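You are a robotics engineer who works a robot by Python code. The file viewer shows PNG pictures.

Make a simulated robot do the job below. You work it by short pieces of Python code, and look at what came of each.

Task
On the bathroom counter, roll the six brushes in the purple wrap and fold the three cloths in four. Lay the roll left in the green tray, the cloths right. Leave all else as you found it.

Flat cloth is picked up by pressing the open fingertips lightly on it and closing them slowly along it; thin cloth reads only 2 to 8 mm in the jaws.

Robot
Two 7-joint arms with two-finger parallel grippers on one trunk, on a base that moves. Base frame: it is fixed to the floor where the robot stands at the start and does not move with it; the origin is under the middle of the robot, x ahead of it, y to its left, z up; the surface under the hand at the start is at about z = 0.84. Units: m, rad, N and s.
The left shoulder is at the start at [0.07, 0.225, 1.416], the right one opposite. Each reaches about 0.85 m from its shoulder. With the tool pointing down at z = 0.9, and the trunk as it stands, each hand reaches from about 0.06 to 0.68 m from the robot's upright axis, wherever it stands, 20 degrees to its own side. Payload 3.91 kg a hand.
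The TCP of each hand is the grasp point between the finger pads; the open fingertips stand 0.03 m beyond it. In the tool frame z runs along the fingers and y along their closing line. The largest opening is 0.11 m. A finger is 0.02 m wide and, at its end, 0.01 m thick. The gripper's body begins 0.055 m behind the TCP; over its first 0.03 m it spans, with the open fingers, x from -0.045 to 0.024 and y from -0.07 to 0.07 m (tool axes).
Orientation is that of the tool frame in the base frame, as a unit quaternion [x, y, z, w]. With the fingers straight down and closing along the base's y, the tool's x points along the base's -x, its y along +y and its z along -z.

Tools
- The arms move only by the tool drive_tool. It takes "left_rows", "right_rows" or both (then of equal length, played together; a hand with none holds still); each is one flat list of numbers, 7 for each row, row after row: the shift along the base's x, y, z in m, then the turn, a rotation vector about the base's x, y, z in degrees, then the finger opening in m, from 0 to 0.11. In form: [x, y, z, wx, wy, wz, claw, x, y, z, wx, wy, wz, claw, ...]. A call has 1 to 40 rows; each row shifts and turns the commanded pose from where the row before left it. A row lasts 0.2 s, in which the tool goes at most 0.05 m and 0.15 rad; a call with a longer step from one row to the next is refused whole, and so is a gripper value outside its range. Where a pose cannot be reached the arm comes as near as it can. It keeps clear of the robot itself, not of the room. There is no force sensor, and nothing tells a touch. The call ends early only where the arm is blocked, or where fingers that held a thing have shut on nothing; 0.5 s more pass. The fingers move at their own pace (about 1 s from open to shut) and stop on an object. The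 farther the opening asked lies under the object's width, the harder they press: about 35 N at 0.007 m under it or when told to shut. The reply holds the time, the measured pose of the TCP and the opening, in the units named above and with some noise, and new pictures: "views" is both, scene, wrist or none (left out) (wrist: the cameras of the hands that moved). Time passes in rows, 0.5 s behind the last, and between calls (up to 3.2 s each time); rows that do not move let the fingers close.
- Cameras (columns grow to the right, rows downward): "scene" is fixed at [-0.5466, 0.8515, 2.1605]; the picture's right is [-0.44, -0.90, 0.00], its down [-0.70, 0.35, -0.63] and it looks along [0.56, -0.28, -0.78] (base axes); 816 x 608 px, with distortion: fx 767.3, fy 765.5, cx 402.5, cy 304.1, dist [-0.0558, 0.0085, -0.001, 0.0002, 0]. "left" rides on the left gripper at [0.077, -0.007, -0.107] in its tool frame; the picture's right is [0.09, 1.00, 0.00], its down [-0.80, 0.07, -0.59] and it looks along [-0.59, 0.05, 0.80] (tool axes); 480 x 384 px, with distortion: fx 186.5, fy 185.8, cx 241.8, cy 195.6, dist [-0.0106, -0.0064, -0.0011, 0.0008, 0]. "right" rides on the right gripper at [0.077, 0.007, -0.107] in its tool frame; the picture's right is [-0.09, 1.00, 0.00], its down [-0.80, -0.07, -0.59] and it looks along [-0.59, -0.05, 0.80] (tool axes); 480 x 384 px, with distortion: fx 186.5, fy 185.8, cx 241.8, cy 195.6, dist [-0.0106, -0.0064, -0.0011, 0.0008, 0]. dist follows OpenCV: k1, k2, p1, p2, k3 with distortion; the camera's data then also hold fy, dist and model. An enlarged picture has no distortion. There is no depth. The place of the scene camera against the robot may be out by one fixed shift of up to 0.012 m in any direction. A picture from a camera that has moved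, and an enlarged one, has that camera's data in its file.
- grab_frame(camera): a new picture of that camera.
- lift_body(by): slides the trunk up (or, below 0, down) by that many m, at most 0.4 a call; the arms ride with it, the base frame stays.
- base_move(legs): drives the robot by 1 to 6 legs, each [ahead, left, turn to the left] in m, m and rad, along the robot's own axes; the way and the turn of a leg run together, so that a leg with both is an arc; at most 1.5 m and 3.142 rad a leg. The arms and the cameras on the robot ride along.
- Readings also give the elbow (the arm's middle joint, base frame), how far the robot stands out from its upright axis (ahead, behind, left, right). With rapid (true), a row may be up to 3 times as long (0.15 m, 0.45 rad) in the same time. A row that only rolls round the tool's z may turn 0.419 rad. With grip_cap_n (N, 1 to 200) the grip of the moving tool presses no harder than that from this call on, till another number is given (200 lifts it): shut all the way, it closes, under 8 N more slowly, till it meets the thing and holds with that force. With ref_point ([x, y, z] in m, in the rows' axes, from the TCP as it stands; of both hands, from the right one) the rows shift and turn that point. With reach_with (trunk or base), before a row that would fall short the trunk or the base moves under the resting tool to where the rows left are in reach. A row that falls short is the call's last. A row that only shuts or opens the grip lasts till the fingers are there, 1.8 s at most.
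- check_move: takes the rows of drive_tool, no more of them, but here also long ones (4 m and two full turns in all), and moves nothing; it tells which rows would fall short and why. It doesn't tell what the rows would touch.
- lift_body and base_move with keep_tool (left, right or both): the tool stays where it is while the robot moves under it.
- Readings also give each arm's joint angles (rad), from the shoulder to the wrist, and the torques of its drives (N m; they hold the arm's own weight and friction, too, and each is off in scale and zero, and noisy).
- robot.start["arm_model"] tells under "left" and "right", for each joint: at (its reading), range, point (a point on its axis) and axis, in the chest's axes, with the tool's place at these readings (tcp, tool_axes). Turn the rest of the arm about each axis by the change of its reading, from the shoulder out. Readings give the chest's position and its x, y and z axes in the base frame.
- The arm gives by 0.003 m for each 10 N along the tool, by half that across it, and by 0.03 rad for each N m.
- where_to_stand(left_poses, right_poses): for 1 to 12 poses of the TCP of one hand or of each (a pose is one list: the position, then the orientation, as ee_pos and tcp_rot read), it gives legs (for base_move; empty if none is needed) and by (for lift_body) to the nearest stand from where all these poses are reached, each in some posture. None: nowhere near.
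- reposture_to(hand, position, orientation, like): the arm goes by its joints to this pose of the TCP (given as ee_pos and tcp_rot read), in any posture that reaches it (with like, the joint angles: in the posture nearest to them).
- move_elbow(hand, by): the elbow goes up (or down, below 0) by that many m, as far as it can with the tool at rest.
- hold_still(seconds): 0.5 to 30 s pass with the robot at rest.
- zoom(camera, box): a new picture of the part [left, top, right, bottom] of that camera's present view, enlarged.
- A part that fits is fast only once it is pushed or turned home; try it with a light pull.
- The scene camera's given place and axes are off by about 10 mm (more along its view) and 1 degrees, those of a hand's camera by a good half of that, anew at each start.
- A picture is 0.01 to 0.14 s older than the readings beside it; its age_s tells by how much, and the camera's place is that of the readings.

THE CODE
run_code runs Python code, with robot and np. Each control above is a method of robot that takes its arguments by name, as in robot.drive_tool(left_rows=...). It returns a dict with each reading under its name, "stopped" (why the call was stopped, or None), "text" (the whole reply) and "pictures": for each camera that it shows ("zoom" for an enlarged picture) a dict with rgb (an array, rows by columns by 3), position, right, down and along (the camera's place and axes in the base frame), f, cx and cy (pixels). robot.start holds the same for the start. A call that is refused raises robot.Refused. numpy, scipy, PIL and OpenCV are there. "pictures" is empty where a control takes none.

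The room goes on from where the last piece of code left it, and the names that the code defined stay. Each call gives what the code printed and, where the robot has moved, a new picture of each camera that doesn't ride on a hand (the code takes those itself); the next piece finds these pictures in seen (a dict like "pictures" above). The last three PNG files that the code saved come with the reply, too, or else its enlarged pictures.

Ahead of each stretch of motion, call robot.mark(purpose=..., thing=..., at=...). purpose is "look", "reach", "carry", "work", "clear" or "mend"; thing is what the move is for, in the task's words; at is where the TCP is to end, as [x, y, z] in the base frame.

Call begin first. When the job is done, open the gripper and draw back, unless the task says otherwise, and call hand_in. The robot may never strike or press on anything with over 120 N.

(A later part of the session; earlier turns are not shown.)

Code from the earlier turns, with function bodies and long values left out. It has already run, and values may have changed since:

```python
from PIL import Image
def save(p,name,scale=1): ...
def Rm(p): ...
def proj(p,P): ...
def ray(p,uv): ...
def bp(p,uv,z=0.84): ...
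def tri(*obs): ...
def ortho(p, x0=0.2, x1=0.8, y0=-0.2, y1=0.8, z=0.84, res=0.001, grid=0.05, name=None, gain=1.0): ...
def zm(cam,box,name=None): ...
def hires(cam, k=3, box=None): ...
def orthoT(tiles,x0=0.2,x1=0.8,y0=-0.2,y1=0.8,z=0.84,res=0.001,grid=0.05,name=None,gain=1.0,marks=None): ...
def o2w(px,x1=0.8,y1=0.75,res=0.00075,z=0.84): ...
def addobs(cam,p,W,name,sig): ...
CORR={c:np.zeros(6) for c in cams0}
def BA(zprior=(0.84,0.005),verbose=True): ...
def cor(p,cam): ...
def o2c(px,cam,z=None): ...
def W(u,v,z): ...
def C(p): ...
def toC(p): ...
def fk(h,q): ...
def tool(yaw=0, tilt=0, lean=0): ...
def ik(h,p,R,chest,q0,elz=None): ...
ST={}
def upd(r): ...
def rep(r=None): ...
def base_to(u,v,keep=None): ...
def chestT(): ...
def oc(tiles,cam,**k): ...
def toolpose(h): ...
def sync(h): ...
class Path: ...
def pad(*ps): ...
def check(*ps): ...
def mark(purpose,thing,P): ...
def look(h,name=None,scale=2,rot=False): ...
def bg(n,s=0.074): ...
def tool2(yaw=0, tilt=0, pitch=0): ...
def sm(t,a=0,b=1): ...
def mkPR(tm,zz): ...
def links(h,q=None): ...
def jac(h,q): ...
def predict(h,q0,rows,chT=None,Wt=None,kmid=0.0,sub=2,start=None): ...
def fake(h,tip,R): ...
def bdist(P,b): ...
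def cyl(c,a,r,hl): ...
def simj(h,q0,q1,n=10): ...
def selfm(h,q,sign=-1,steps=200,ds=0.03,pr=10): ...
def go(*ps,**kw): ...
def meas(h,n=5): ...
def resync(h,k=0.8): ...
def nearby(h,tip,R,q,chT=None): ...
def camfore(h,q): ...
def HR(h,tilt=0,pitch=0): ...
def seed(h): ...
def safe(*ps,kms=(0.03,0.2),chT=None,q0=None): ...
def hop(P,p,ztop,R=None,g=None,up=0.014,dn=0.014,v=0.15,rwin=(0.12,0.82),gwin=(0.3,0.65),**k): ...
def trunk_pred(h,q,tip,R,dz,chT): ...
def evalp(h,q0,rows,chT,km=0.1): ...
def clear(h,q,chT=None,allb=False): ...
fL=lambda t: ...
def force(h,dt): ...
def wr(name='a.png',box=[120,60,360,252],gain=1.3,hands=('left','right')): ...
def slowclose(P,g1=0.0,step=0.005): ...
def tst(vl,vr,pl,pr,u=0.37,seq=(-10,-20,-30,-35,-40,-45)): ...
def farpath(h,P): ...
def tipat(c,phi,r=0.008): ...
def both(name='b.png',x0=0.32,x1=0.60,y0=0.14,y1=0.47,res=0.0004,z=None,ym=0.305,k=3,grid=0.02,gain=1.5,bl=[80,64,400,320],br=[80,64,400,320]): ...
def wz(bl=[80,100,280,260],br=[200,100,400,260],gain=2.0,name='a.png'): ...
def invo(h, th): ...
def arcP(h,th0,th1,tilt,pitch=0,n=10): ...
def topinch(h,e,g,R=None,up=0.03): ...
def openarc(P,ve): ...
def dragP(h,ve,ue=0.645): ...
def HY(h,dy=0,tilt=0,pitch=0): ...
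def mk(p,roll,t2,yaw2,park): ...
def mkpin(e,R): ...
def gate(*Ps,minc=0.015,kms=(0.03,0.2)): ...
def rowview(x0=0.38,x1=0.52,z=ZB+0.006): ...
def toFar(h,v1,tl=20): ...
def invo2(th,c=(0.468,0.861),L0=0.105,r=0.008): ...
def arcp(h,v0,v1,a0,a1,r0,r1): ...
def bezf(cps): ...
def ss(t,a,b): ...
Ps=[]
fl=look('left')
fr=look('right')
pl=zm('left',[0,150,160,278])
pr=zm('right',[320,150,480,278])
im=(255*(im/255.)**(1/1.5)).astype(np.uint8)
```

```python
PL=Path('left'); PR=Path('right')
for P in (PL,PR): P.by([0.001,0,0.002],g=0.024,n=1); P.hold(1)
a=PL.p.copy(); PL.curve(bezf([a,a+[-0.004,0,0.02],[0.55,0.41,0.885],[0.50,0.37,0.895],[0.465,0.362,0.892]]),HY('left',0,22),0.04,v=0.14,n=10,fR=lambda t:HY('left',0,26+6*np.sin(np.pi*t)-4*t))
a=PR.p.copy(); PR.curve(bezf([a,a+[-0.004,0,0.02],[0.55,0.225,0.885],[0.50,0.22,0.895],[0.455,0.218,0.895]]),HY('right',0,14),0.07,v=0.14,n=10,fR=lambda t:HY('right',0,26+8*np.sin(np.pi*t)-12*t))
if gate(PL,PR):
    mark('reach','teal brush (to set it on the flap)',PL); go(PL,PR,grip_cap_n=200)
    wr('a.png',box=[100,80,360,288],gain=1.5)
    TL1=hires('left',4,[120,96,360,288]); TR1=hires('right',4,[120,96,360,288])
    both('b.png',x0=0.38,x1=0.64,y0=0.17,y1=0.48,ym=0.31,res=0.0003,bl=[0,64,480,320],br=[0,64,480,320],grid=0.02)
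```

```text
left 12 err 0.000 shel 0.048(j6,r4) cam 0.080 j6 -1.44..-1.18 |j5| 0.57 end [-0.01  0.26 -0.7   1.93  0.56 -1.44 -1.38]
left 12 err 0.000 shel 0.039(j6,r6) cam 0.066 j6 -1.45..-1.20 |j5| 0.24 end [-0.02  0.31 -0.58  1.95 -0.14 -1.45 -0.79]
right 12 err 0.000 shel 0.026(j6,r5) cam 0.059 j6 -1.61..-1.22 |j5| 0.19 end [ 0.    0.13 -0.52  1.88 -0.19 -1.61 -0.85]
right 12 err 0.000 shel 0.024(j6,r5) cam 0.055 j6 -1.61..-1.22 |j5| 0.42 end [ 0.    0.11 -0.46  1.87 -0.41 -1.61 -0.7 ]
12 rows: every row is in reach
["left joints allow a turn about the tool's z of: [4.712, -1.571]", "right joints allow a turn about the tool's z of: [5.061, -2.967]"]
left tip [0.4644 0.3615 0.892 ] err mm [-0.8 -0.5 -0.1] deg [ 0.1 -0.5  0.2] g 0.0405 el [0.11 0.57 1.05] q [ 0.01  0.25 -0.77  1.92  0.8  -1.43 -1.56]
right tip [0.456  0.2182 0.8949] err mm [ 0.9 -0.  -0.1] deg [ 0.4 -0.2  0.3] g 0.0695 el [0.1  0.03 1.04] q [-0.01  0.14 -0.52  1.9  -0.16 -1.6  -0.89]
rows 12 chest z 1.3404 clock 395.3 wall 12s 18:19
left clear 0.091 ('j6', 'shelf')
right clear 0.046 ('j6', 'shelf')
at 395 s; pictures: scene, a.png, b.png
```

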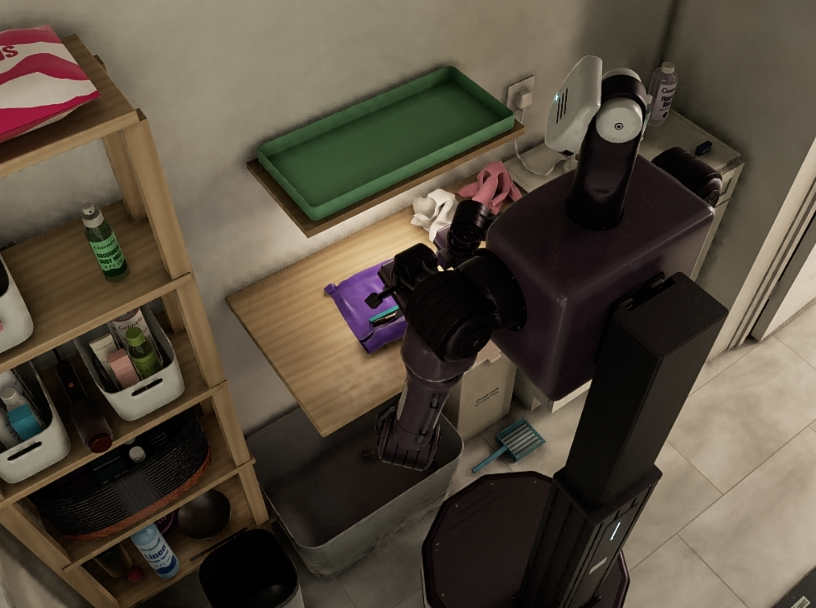

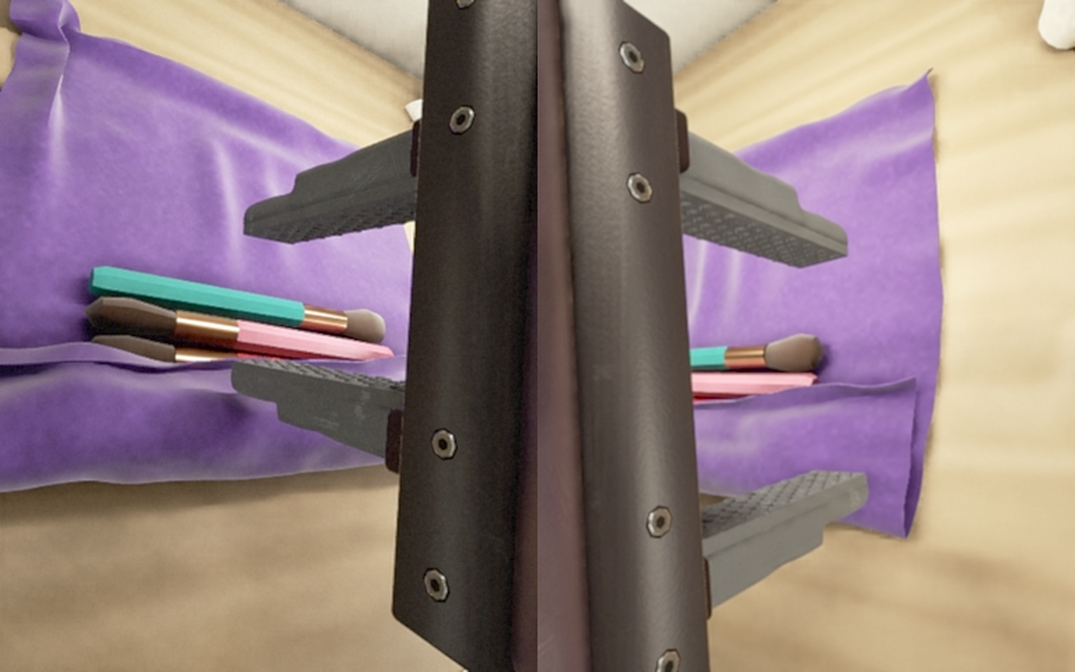

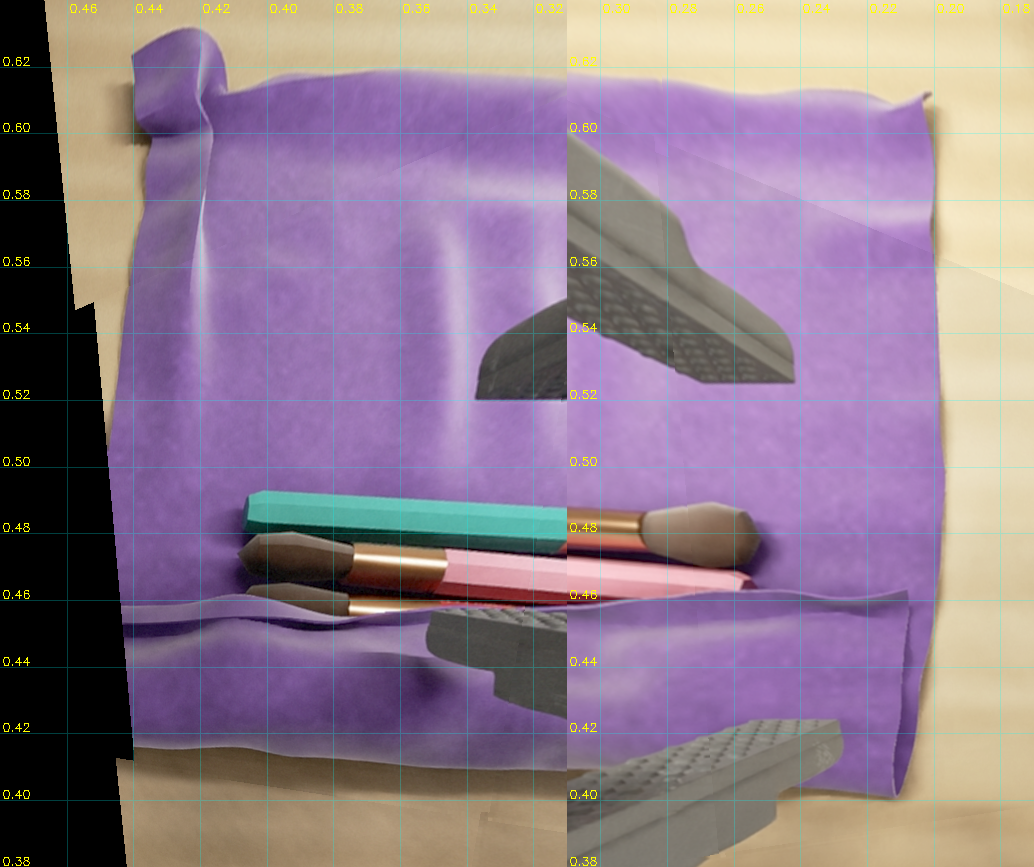

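```python
TL1=hires('left',6,[160,128,320,256]); TR1=hires('right',6,[160,128,320,256])
c=oc(TL1,'left',x0=0.40,x1=0.51,y0=0.34,y1=0.44,res=0.00015,z=0.8478,grid=0.01,gain=1.5)
d=oc(TR1,'right',x0=0.40,x1=0.51,y0=0.20,y1=0.30,res=0.00015,z=0.8478,grid=0.01,gain=1.5)
Image.fromarray(np.hstack([c,d])).save('b.png')
zm('scene',[340,285,420,360],'c.png')
for t in (6,8,10):
  for h,p in (('left',[0.487,0.394,0.8447]),('left',[0.487,0.394,0.87]),('right',[0.483,0.238,0.847]),('right',[0.464,0.238,0.87])):
    P=Path(h); P.line(p,HY(h,-3,t)); 
    for km in (0.03,0.2):
        Q,s=evalp(h,ST[h+'_joint angles'],P.rows,chestT(),km); print(t,h,p,s)
print(HY('left',-3,0).as_matrix().round(3))
```

```text
6 left [0.487, 0.394, 0.8447] err 0.000 shel 0.049(j6,r3) cam 0.081 j6 -1.59..-1.46 |j5| 0.72
6 left [0.487, 0.394, 0.8447] err 0.000 shel 0.049(j6,r4) cam 0.080 j6 -1.59..-1.46 |j5| 0.63
6 left [0.487, 0.394, 0.87] err 0.000 shel 0.026(j6,r4) cam 0.081 j6 -1.67..-1.48 |j5| 0.72
6 left [0.487, 0.394, 0.87] err 0.000 shel 0.027(j6,r4) cam 0.078 j6 -1.66..-1.48 |j5| 0.63
6 right [0.483, 0.238, 0.847] err 0.000 shel 0.034(j6,r2) cam 0.061 j6 -1.61..-1.59 |j5| 0.15
6 right [0.483, 0.238, 0.847] err 0.000 shel 0.034(j6,r2) cam 0.060 j6 -1.61..-1.59 |j5| 0.18
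6 right [0.464, 0.238, 0.87] err 0.000 shel 0.026(j6,r3) cam 0.058 j6 -1.66..-1.63 |j5| 0.15
6 right [0.464, 0.238, 0.87] err 0.000 shel 0.026(j6,r3) cam 0.057 j6 -1.66..-1.63 |j5| 0.16
8 left [0.487, 0.394, 0.8447] err 0.000 shel 0.052(j6,r4) cam 0.081 j6 -1.55..-1.45 |j5| 0.72
8 left [0.487, 0.394, 0.8447] err 0.000 shel 0.052(j6,r4) cam 0.080 j6 -1.55..-1.46 |j5| 0.63
8 left [0.487, 0.394, 0.87] err 0.000 shel 0.031(j6,r4) cam 0.081 j6 -1.63..-1.47 |j5| 0.72
8 left [0.487, 0.394, 0.87] err 0.000 shel 0.030(j6,r4) cam 0.079 j6 -1.62..-1.47 |j5| 0.63
8 right [0.483, 0.238, 0.847] err 0.000 shel 0.036(j6,r2) cam 0.061 j6 -1.60..-1.56 |j5| 0.15
8 right [0.483, 0.238, 0.847] err 0.000 shel 0.036(j6,r2) cam 0.061 j6 -1.60..-1.56 |j5| 0.18
8 right [0.464, 0.238, 0.87] err 0.000 shel 0.030(j6,r2) cam 0.059 j6 -1.63..-1.62 |j5| 0.14
8 right [0.464, 0.238, 0.87] err 0.000 shel 0.030(j6,r2) cam 0.058 j6 -1.63..-1.62 |j5| 0.15
10 left [0.487, 0.394, 0.8447] err 0.000 shel 0.057(j6,r3) cam 0.081 j6 -1.51..-1.45 |j5| 0.70
10 left [0.487, 0.394, 0.8447] err 0.000 shel 0.058(j6,r3) cam 0.081 j6 -1.52..-1.46 |j5| 0.61
10 left [0.487, 0.394, 0.87] err 0.000 shel 0.036(j6,r3) cam 0.081 j6 -1.59..-1.48 |j5| 0.71
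10 left [0.487, 0.394, 0.87] err 0.000 shel 0.036(j6,r3) cam 0.080 j6 -1.59..-1.48 |j5| 0.62
10 right [0.483, 0.238, 0.847] err 0.000 shel 0.038(j6,r1) cam 0.061 j6 -1.59..-1.53 |j5| 0.15
10 right [0.483, 0.238, 0.847] err 0.000 shel 0.038(j6,r1) cam 0.061 j6 -1.59..-1.53 |j5| 0.17
10 right [0.464, 0.238, 0.87] err 0.000 shel 0.036(j6,r2) cam 0.060 j6 -1.61..-1.60 |j5| 0.14
10 right [0.464, 0.238, 0.87] err 0.000 shel 0.036(j6,r2) cam 0.059 j6 -1.61..-1.60 |j5| 0.15
[[ 0.052  0.999  0.   ]
 [ 0.999 -0.052  0.   ]
 [ 0.     0.    -1.   ]]
at 395 s; pictures: b.png, c.png
```

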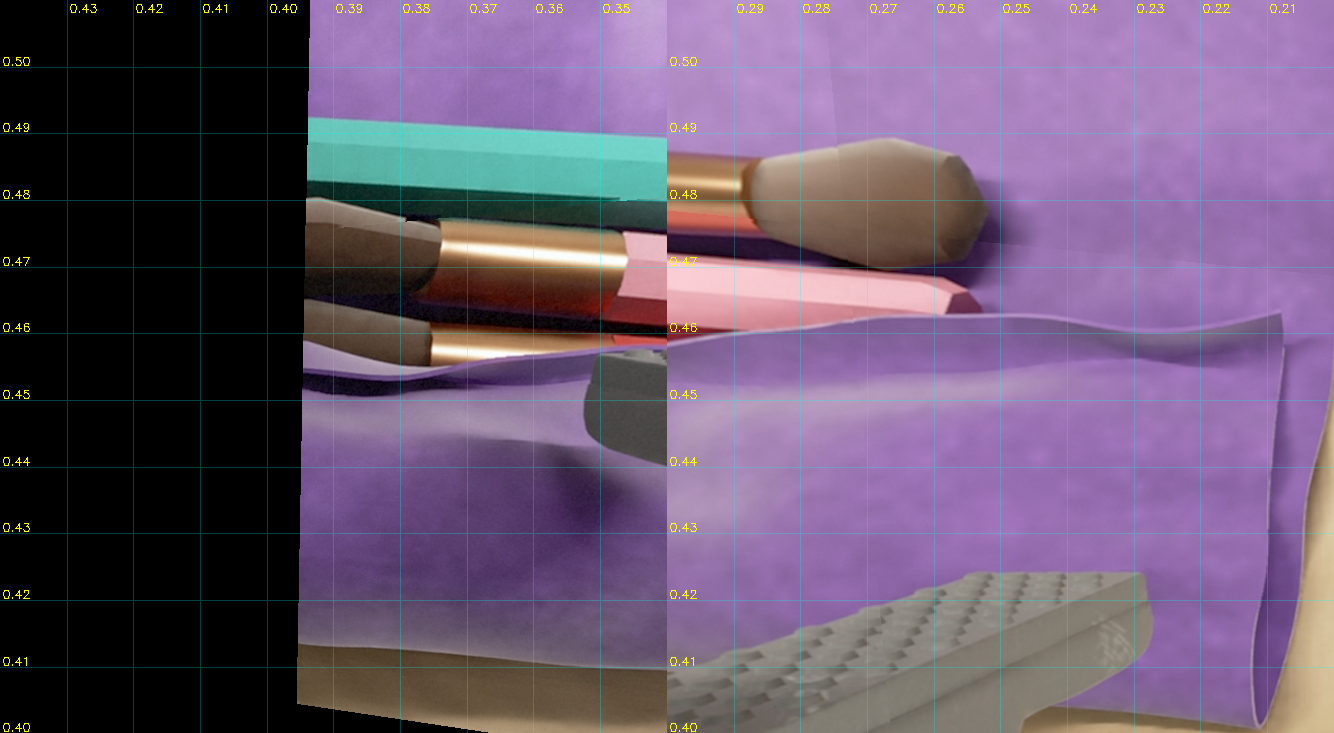

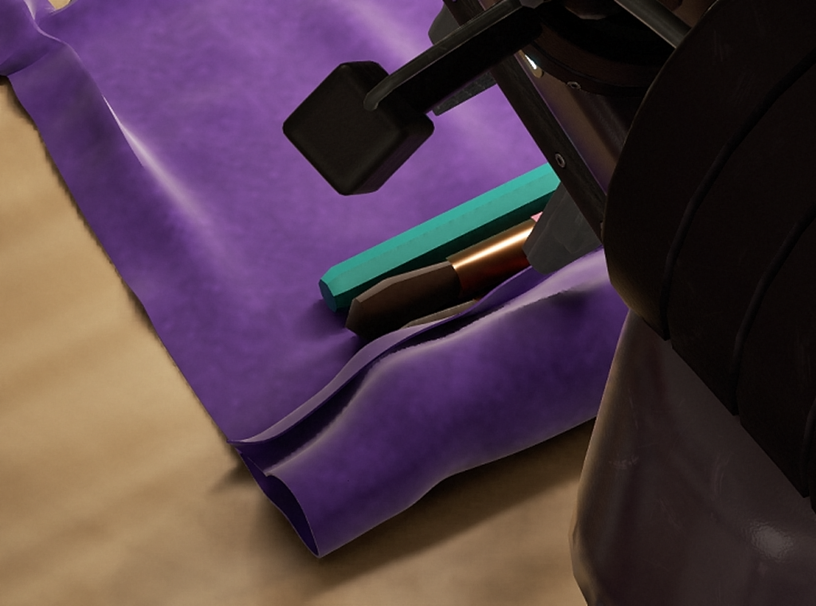

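```python
TL1=hires('left',6,[80,128,320,256])
SC=[zm('scene',[320,270,456,371]) for i in range(4)]
sc=dict(SC[0]); sc['rgb']=np.mean([s['rgb'] for s in SC],0).astype(np.uint8)
print(CORR.keys())
kw=dict(x0=0.38,x1=0.52,y0=0.33,y1=0.48,res=0.00025,grid=0.01)
rows=[]
for z in (0.8478,):
    a=oc(TL1,'left',z=z,gain=1.5,**kw); b=oc([sc],'scene',z=z,gain=2.2,**kw)
    rows.append(np.hstack([a,b]))
Image.fromarray(np.vstack(rows)).save('b.png')
```

```text
dict_keys(['left', 'right', 'scene'])
at 395 s; pictures: b.png
```

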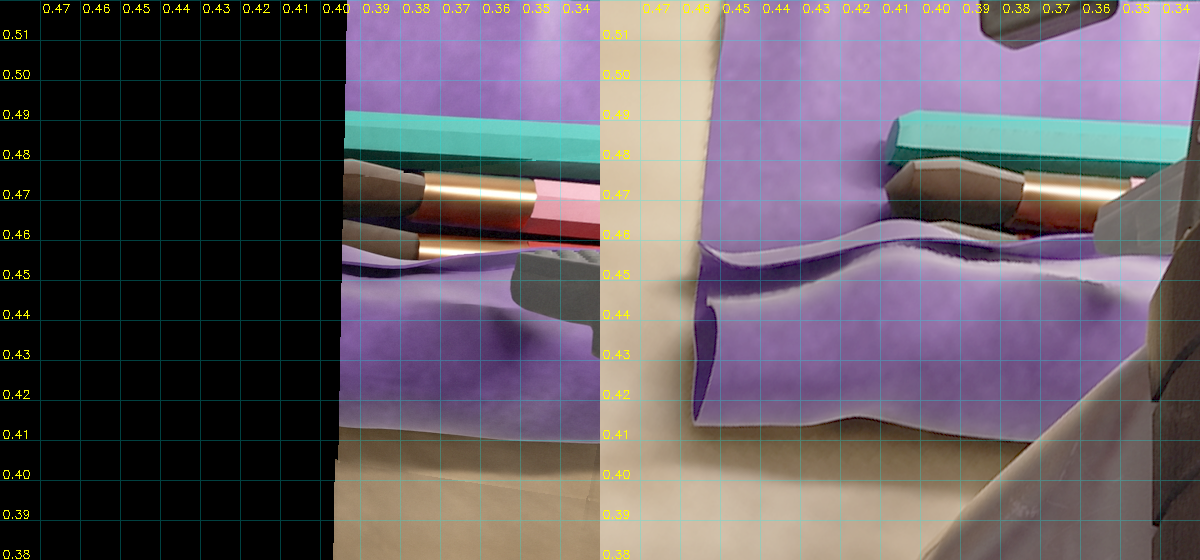

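```python
PL=Path('left'); PR=Path('right')
a=PL.p.copy(); e=np.array([0.4884,0.4215,0.8447])
PL.curve(bezf([a,a+[0.01,0.035,0],e+[0,0.003,0.04],e+[0,0,0.02],e]),HY('left',-3,6),0.023,v=0.12,n=9,rwin=(0,0.7),gwin=(0,0.5))
a=PR.p.copy(); e=np.array([0.4825,0.235,0.8458])
PR.curve(bezf([a,a+[0.012,0.004,-0.008],e+[0,-0.004,0.03],e+[0,-0.002,0.012],e]),HY('right',-3,7),0.0,v=0.12,n=9,rwin=(0,0.9),gwin=(0,0.15))
pad(PL,PR)
PR.line([0.484,0.2605,0.8458],v=0.04,n=4)
if gate(PL,PR):
    mark('reach','teal brush',PL); go(PL,PR,grip_cap_n=200)
    wz([120,120,320,280],[160,120,360,280],gain=1.5)
    c=oc(hires('left',6,[120,128,360,256]),'left',x0=0.40,x1=0.52,y0=0.36,y1=0.47,res=0.0002,z=0.8478,grid=0.01,gain=1.5)
    d=oc(hires('right',6,[120,128,360,256]),'right',x0=0.40,x1=0.52,y0=0.19,y1=0.30,res=0.0002,z=0.8478,grid=0.01,gain=1.5)
    Image.fromarray(np.hstack([c,d])).save('b.png'); zm('scene',[320,265,440,360],'c.png')
```

```text
left 9 err 0.000 shel 0.027(j6,r6) cam 0.081 j6 -1.65..-1.45 |j5| 0.74 end [ 0.04  0.03 -0.33  1.65  0.46 -1.59 -1.75]
left 9 err 0.000 shel 0.027(j6,r6) cam 0.077 j6 -1.64..-1.45 |j5| 0.65 end [ 0.02  0.02 -0.22  1.67 -0.01 -1.59 -1.38]
right 14 err 0.000 shel 0.026(j6,r5) cam 0.060 j6 -1.61..-1.57 |j5| 0.16 end [ 0.16 -0.02 -0.53  1.53 -0.15 -1.57 -0.84]
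right 14 err 0.000 shel 0.025(j6,r5) cam 0.059 j6 -1.61..-1.57 |j5| 0.27 end [ 0.17 -0.02 -0.51  1.52 -0.27 -1.57 -0.75]
14 rows: every row is in reach
["left joints allow a turn about the tool's z of: [2.793, -5.585]", "right joints allow a turn about the tool's z of: [2.443, -3.491]"]
left tip [0.4873 0.4211 0.8438] err mm [-1.3 -0.4 -0.9] deg [-0.1 -0.3 -0.1] g 0.022 el [0.12 0.51 1.04] q [ 0.04  0.04 -0.36  1.66  0.57 -1.58 -1.82]
right tip [0.4848 0.2617 0.8457] err mm [ 0.7  1.1 -0.1] deg [ 0.2 -0.1  0. ] g 0.0 el [0.15 0.07 1.05] q [ 0.15 -0.02 -0.53  1.55 -0.13 -1.57 -0.86]
rows 14 chest z 1.3404 clock 398.4 wall 15s 18:28
left clear 0.049 ('j6', 'shelf')
right clear 0.041 ('j6', 'shelf')
at 398 s; pictures: scene, a.png, b.png, c.png
```

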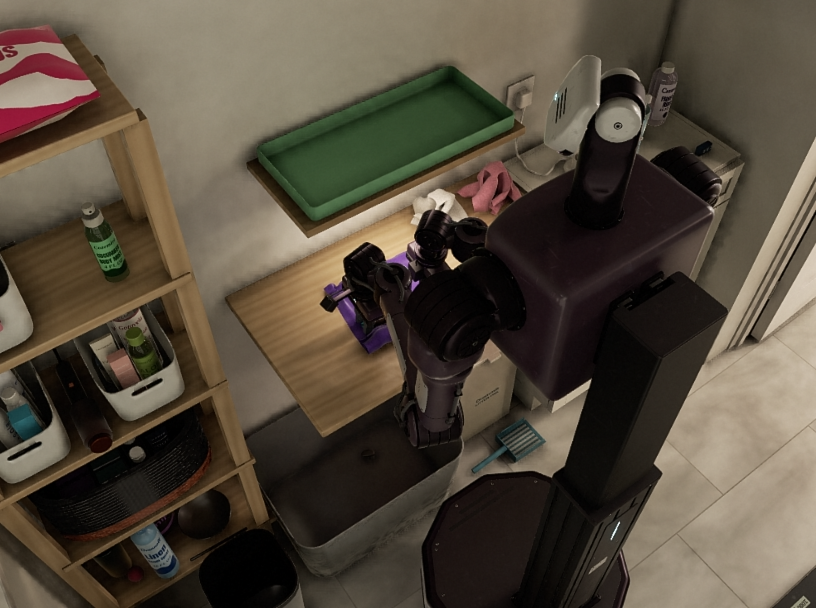

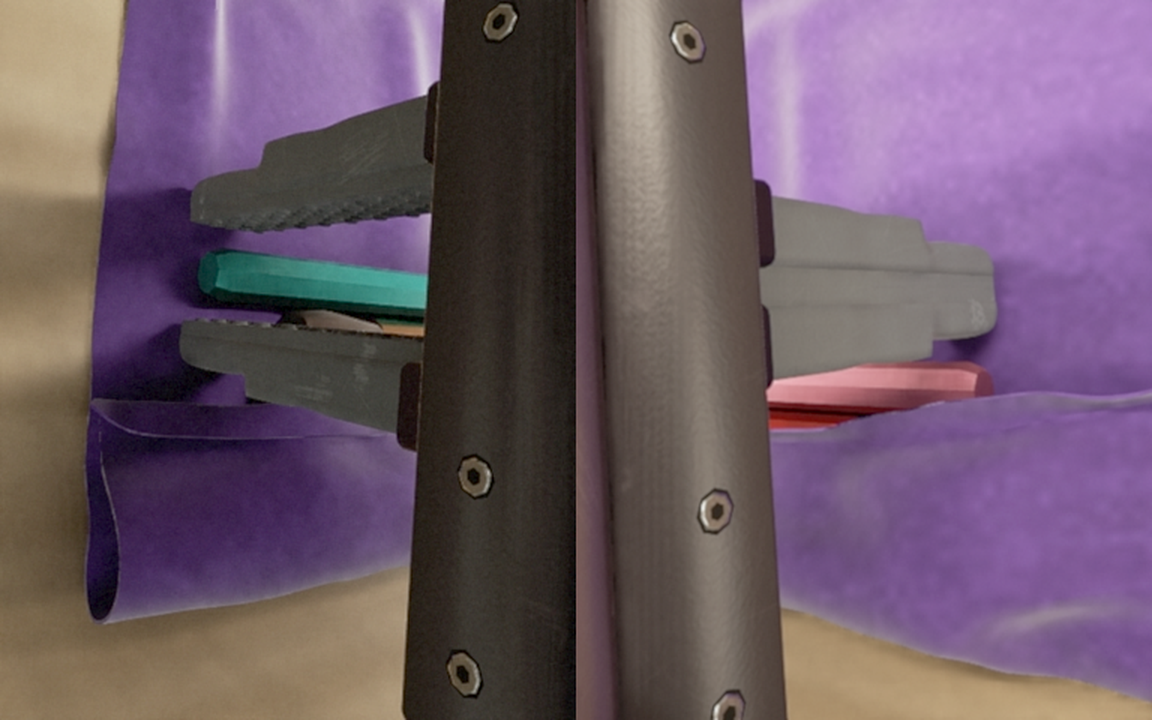

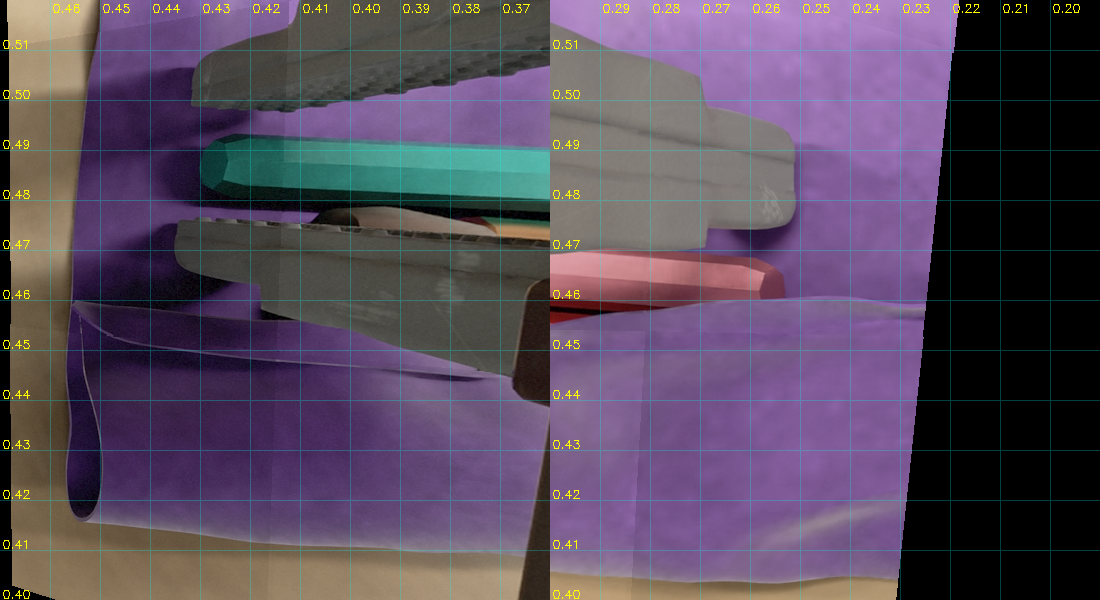

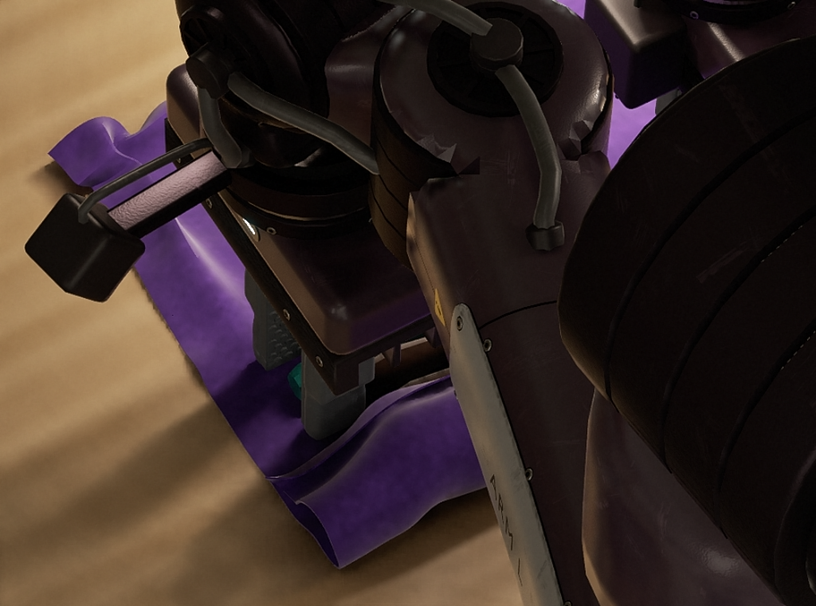

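```python
PR=Path('right'); a=PR.p.copy(); e=np.array([0.4515,0.2245,0.8424])
PR.curve(bezf([a,a+[0,-0.02,0.012],[0.468,0.228,0.872],e+[0,0,0.028],e+[0,0,0.014],e]),HY('right',-2,0.5),0.027,v=0.10,n=9,rwin=(0.3,0.9),gwin=(0.25,0.5))
if gate(PR):
    mark('reach','purple wrap: right corner of the inner flap',PR); go(PR,grip_cap_n=200)
    wz([120,120,320,280],[190,120,390,280],gain=1.5)
```

```text
right 9 err 0.000 shel 0.029(j6,r5) cam 0.058 j6 -1.70..-1.58 |j5| 0.19 end [ 0.06 -0.04 -0.4   1.61 -0.19 -1.68 -0.95]
right 9 err 0.000 shel 0.029(j6,r5) cam 0.056 j6 -1.70..-1.58 |j5| 0.25 end [ 0.06 -0.05 -0.38  1.61 -0.25 -1.68 -0.91]
9 rows: every row is in reach
["right joints allow a turn about the tool's z of: [0.698, -2.094]"]
right tip [0.4519 0.2253 0.8426] err mm [0.3 0.8 0.2] deg [ 0.1 -0.2 -0.1] g 0.0266 el [0.12 0.07 1.04] q [ 0.05 -0.04 -0.4   1.63 -0.18 -1.67 -0.96]
rows 9 chest z 1.3404 clock 400.5 wall 12s 18:29
right clear 0.048 ('j6', 'shelf')
at 401 s; pictures: scene, a.png
```

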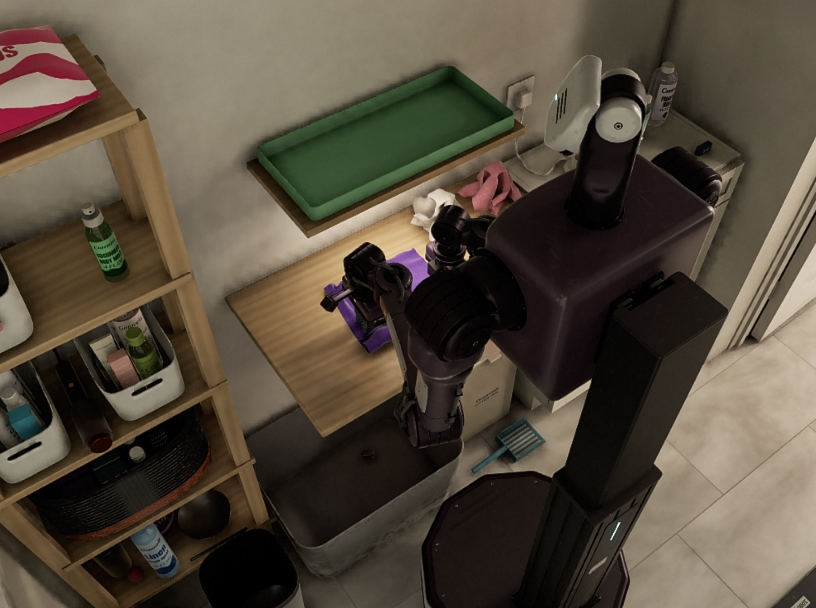

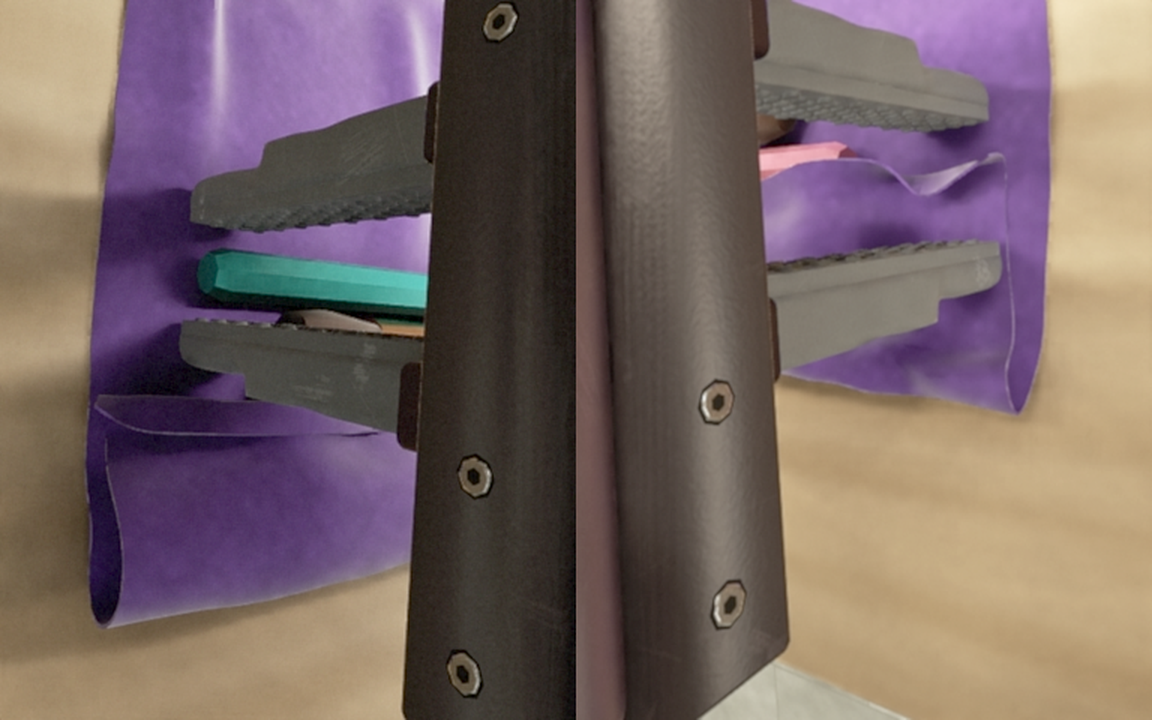

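```python
PL=Path('left'); PR=Path('right'); PL.grip(0.007); PR.grip(0.0)
mark('reach','teal brush',PL); go(PL,PR,grip_cap_n=20)
gl,gr=ST['left_grip_width'],ST['right_grip_width']
if 0.009<gl<0.015 and gr>0.001:
    PL=Path('left'); PR=Path('right')
    a=PR.p.copy(); PR.curve(bezf([a,a+[0,0,0.015],[0.446,0.226,0.869]]),HY('right',-2,8),v=0.06,n=4)
    a=PL.p.copy(); e=np.array([0.4675,0.4015,0.8655])
    PL.curve(bezf([a,a+[0.001,0,0.02],a+[0.001,-0.008,0.028],e+[0.004,0,0.006],e]),HY('left',-3.8,5),v=0.06,n=7)
    if gate(PL,PR):
        mark('carry','teal brush onto the others',PL); go(PL,PR,grip_cap_n=20)
        wz([120,120,320,280],[160,120,360,280],gain=1.5)
        c=oc(hires('left',6,[120,128,360,256]),'left',x0=0.40,x1=0.52,y0=0.34,y1=0.45,res=0.0002,z=0.856,grid=0.01,gain=1.5)
        d=oc(hires('right',6,[120,128,360,256]),'right',x0=0.40,x1=0.52,y0=0.20,y1=0.31,res=0.0002,z=0.856,grid=0.01,gain=1.5)
        Image.fromarray(np.hstack([c,d])).save('b.png'); zm('scene',[320,265,440,360],'c.png')
```

```text
["left joints allow a turn about the tool's z of: [2.793, -5.585]", "right joints allow a turn about the tool's z of: [0.698, -2.094]"]
left tip [0.4874 0.4213 0.8439] err mm [-1.2 -0.3 -0.8] deg [ 0.2 -0.4  0. ] g 0.0123 el [0.12 0.51 1.04] q [ 0.04  0.04 -0.37  1.66  0.57 -1.58 -1.81]
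right tip [0.4523 0.2249 0.8425] err mm [0.8 0.2 0.1] deg [ 0.4 -0.  -0.2] g 0.002 el [0.12 0.08 1.04] q [ 0.04 -0.04 -0.39  1.63 -0.18 -1.67 -0.97]
rows 1 chest z 1.3404 clock 403.2 wall 35s 18:30
left clear 0.048 ('j6', 'shelf')
right clear 0.049 ('j6', 'shelf')
left 7 err 0.000 shel 0.028(j6,r4) cam 0.081 j6 -1.68..-1.60 |j5| 0.55 end [ 0.03  0.08 -0.43  1.75  0.49 -1.67 -1.69]
left 7 err 0.000 shel 0.030(j6,r5) cam 0.075 j6 -1.67..-1.60 |j5| 0.46 end [-0.01  0.04 -0.32  1.77  0.11 -1.67 -1.42]
right 4 err 0.000 shel 0.042(j6,r2) cam 0.059 j6 -1.67..-1.64 |j5| 0.18 end [ 0.01  0.06 -0.49  1.78 -0.17 -1.64 -0.88]
right 4 err 0.000 shel 0.041(j6,r2) cam 0.058 j6 -1.67..-1.64 |j5| 0.19 end [ 0.01  0.06 -0.49  1.78 -0.19 -1.64 -0.86]
7 rows: every row is in reach
["left joints allow a turn about the tool's z of: [2.443, -1.222]", "right joints allow a turn about the tool's z of: [5.061, -2.793]"]
left tip [0.4666 0.4007 0.8654] err mm [-1.2 -0.9 -0.1] deg [ 0.1 -0.5  0.3] g 0.0123 el [0.12 0.53 1.04] q [ 0.05  0.1  -0.5   1.75  0.67 -1.68 -1.79]
right tip [0.4466 0.2264 0.8692] err mm [0.6 0.5 0.2] deg [-0.1  0.   0.3] g 0.002 el [0.1  0.05 1.04] q [ 0.    0.06 -0.49  1.79 -0.17 -1.64 -0.89]
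rows 7 chest z 1.3402 clock 405.1 wall 20s 18:30
left clear 0.039 ('j6', 'shelf')
right clear 0.046 ('j6', 'shelf')
at 405 s; pictures: scene, a.png, b.png, c.png
```

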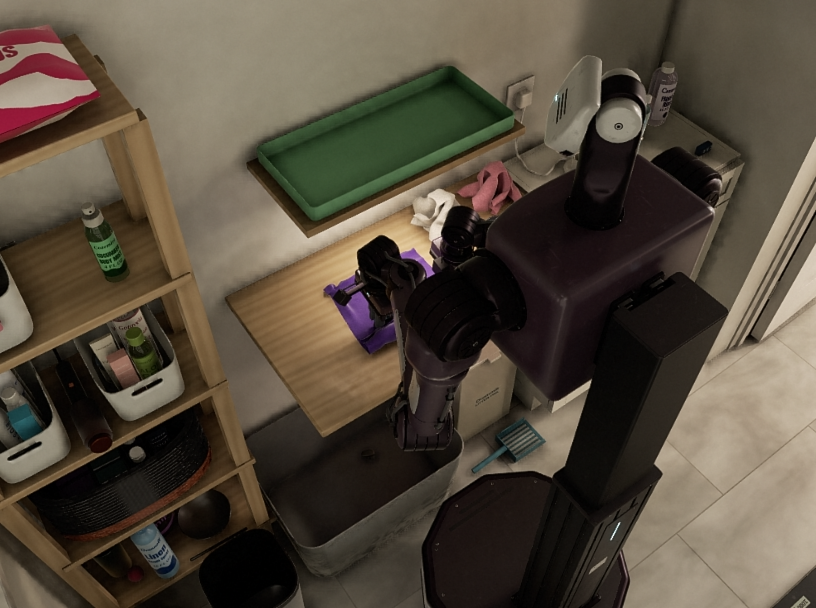

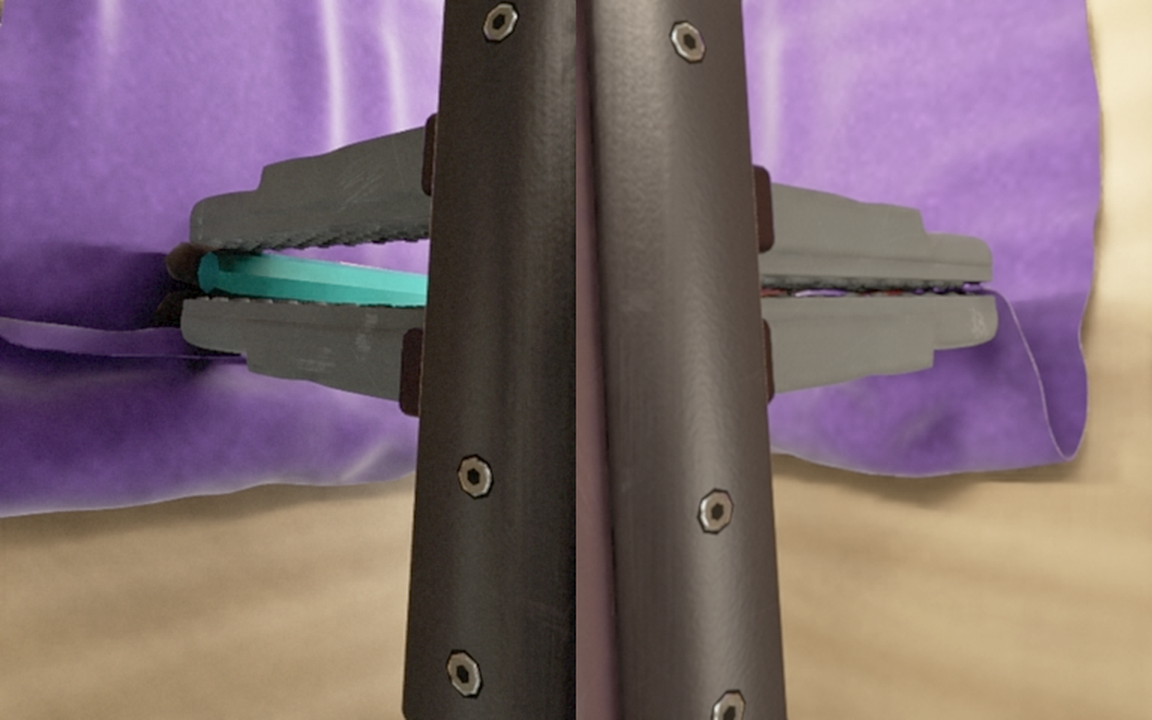

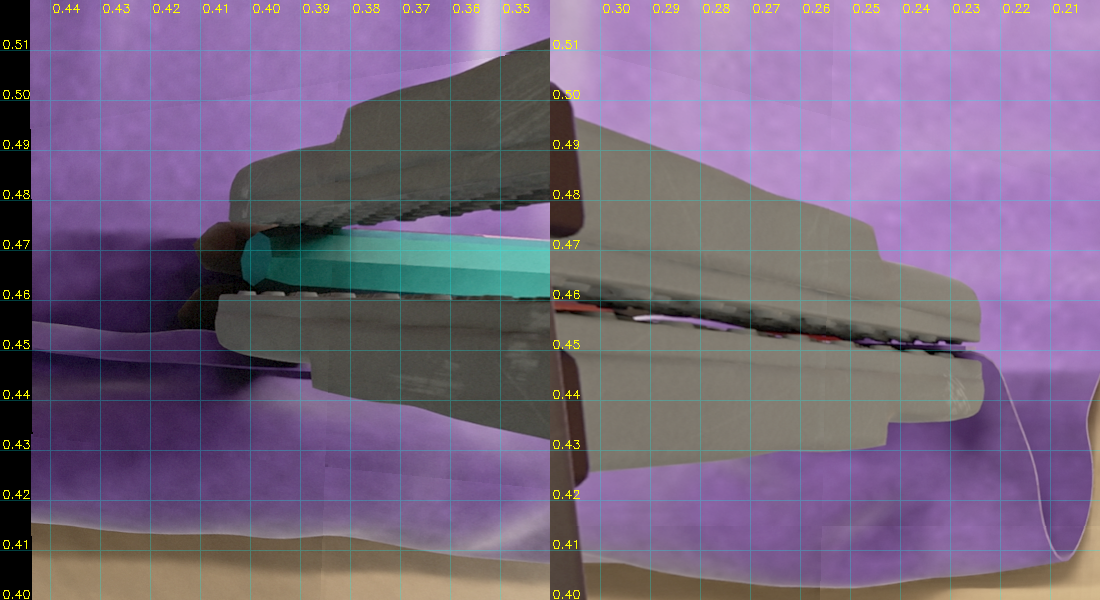

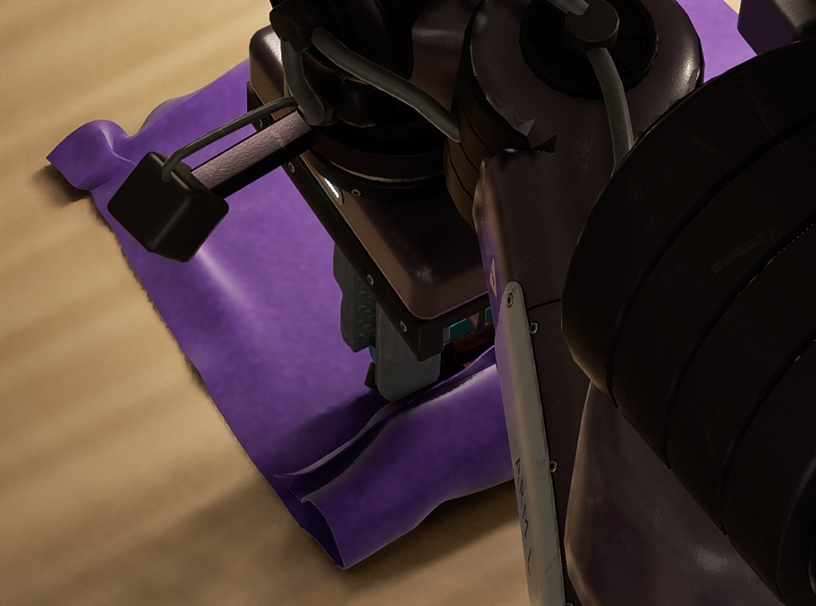

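```python
PL=Path('left'); PR=Path('right')
PR.line([0.437,0.227,0.871],n=2)
PL.hold(1); PL.line([0.4648,0.4015,0.8597],HY('left',-3.6,4,-1.2),v=0.03,n=3)
mark('carry','teal brush onto the others',PL); go(PL,PR,grip_cap_n=20,quiet=True)
PL=Path('left'); PL.grip(0.0175); 
go(PL,grip_cap_n=20)
PL=Path('left'); a=PL.p.copy(); PL.curve(bezf([a,a+[0,0.002,0.012],a+[-0.002,0.018,0.016],[0.455,0.432,0.877]]),HY('left',-2,4),0.026,v=0.06,n=5,gwin=(0.4,1))
if gate(PL):
    mark('reach','purple wrap: left corner of the inner flap',PL); go(PL,grip_cap_n=200)
    wz([120,120,320,280],[160,120,360,280],gain=1.5)
    c=oc(hires('left',6,[120,128,360,256]),'left',x0=0.40,x1=0.52,y0=0.36,y1=0.47,res=0.0002,z=0.856,grid=0.01,gain=1.5)
    d=oc(hires('right',6,[120,128,360,256]),'right',x0=0.40,x1=0.52,y0=0.20,y1=0.31,res=0.0002,z=0.856,grid=0.01,gain=1.5)
    Image.fromarray(np.hstack([c,d])).save('b.png'); zm('scene',[320,265,440,360],'c.png')
```

```text
["left joints allow a turn about the tool's z of: [2.618, -1.222]", "right joints allow a turn about the tool's z of: [4.887, -2.793]"]
["left joints allow a turn about the tool's z of: [2.618, -1.222]"]
left tip [0.464  0.4004 0.8594] err mm [-1.  -1.  -0.3] deg [-0.2 -0.3 -0.1] g 0.0174 el [0.13 0.53 1.04] q [ 0.06  0.11 -0.52  1.72  0.67 -1.69 -1.77]
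rows 1 chest z 1.3401 clock 406.8 wall 6s 18:31
left clear 0.044 ('j6', 'shelf')
left 5 err 0.000 shel 0.031(j6,r4) cam 0.081 j6 -1.73..-1.70 |j5| 0.65 end [ 0.    0.13 -0.4   1.82  0.6  -1.73 -1.78]
left 5 err 0.000 shel 0.035(j6,r3) cam 0.078 j6 -1.72..-1.70 |j5| 0.57 end [-0.04  0.07 -0.29  1.84  0.28 -1.72 -1.58]
5 rows: every row is in reach
["left joints allow a turn about the tool's z of: [2.094, -1.047]"]
left tip [0.4537 0.4313 0.8767] err mm [-1.4 -0.7 -0.3] deg [ 0.  -0.2 -0.1] g 0.0264 el [0.11 0.54 1.04] q [ 0.    0.15 -0.44  1.83  0.66 -1.74 -1.81]
rows 5 chest z 1.3402 clock 408.4 wall 17s 18:32
left clear 0.033 ('j6', 'shelf')
at 411 s; pictures: scene, a.png, b.png, c.png
```

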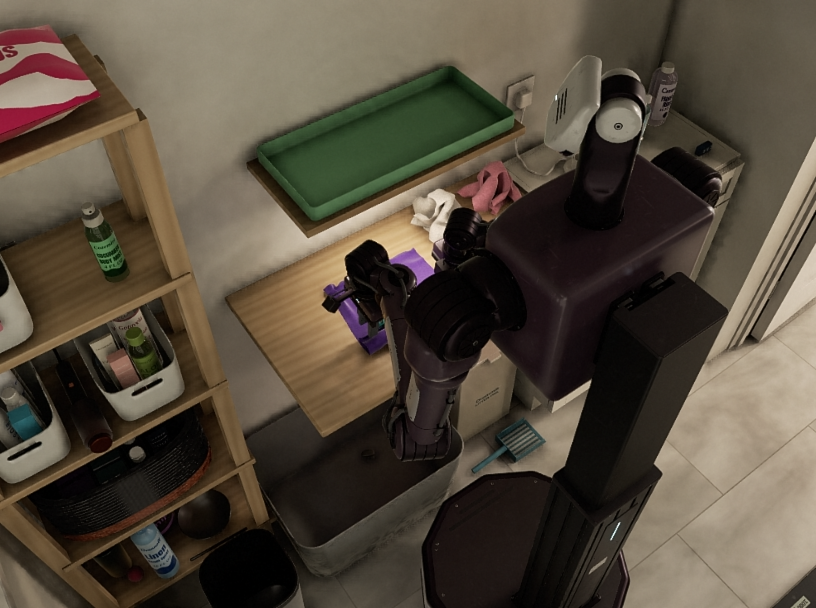

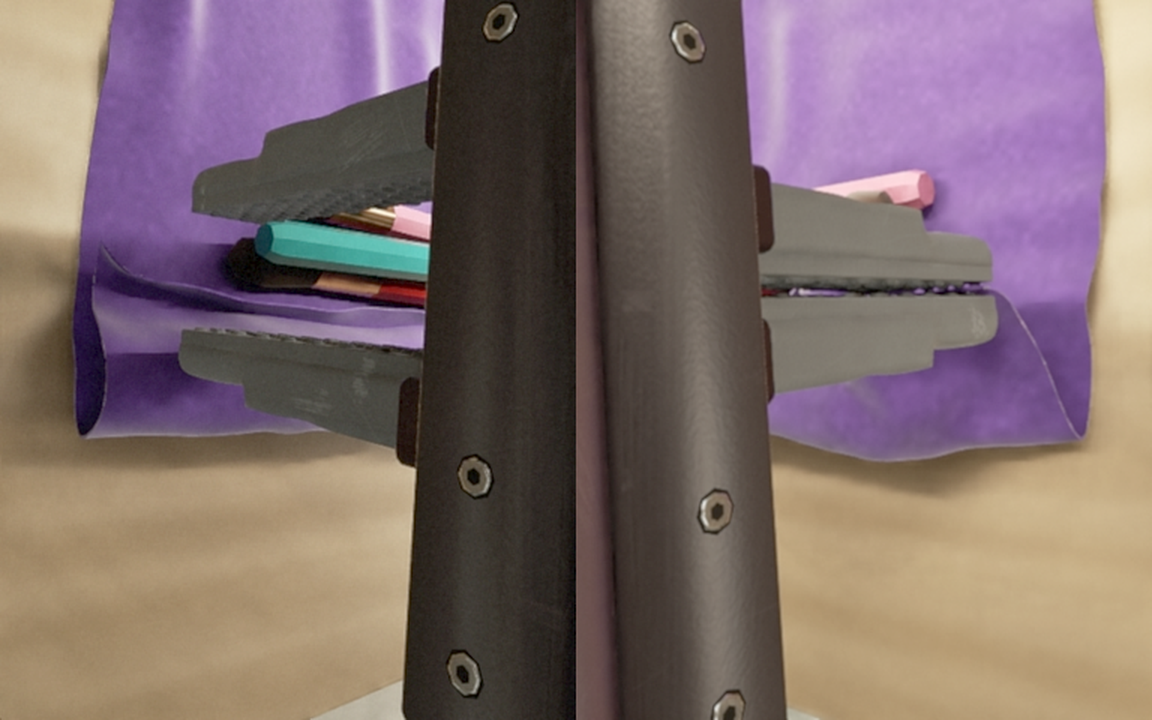

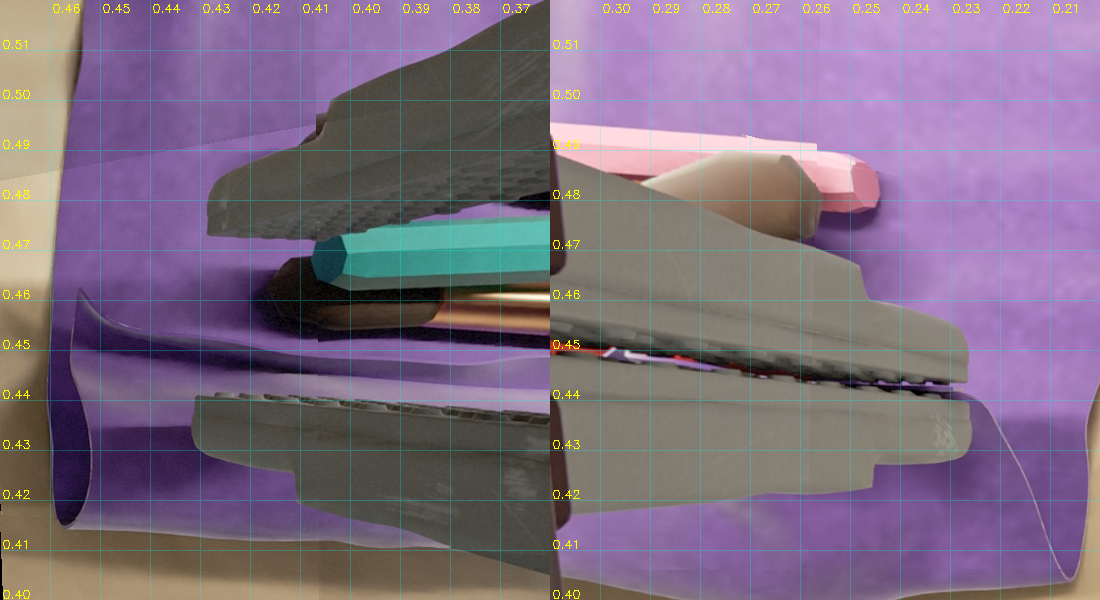

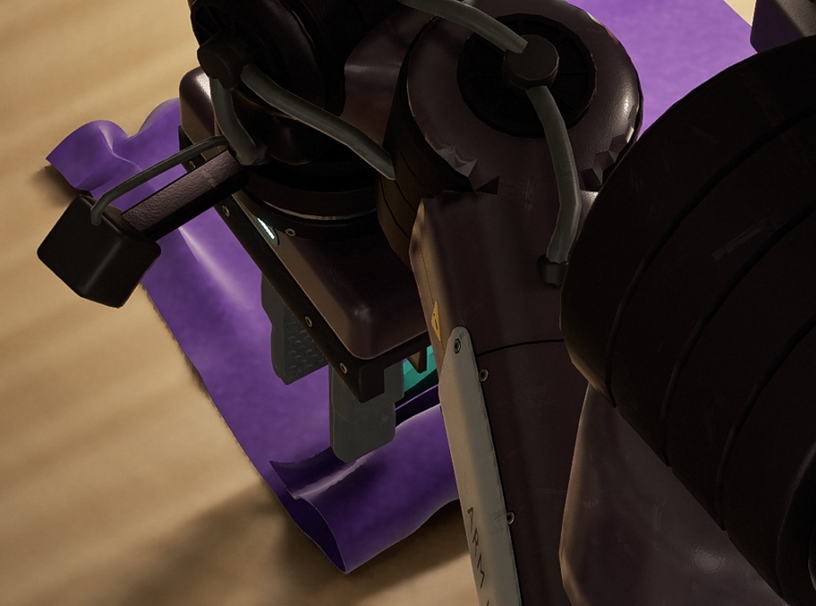

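```python
PL=Path('left'); a=PL.p.copy(); e=np.array([0.4690,0.4015,0.8595])
PL.curve(bezf([a,[0.466,0.408,0.879],e+[0,0,0.012],e]),HY('left',3,4,-1.2),0.021,v=0.08,n=5,rwin=(0,0.7),gwin=(0,0.4))
if gate(PL):
    mark('mend','teal brush',PL); go(PL,grip_cap_n=200)
    wz([120,120,320,280],[160,120,360,280],gain=1.5)
```

```text
left 5 err 0.000 shel 0.028(j6,r2) cam 0.081 j6 -1.74..-1.69 |j5| 0.65 end [ 0.07  0.09 -0.48  1.7   0.62 -1.69 -1.65]
left 5 err 0.000 shel 0.031(j6,r2) cam 0.075 j6 -1.73..-1.68 |j5| 0.57 end [ 0.03  0.07 -0.4   1.72  0.32 -1.68 -1.43]
5 rows: every row is in reach
["left joints allow a turn about the tool's z of: [2.618, -1.047]"]
left tip [0.4679 0.4006 0.8678] err mm [-1.3 -0.7  8.3] deg [-0.3 -0.2 -0.3] g 0.0211 el [0.13 0.53 1.04] q [ 0.09  0.11 -0.52  1.72  0.68 -1.71 -1.67]
rows 5 chest z 1.3407 clock 415.5 wall 17s 18:35
left clear 0.034 ('j6', 'shelf')
at 416 s; pictures: scene, a.png
```

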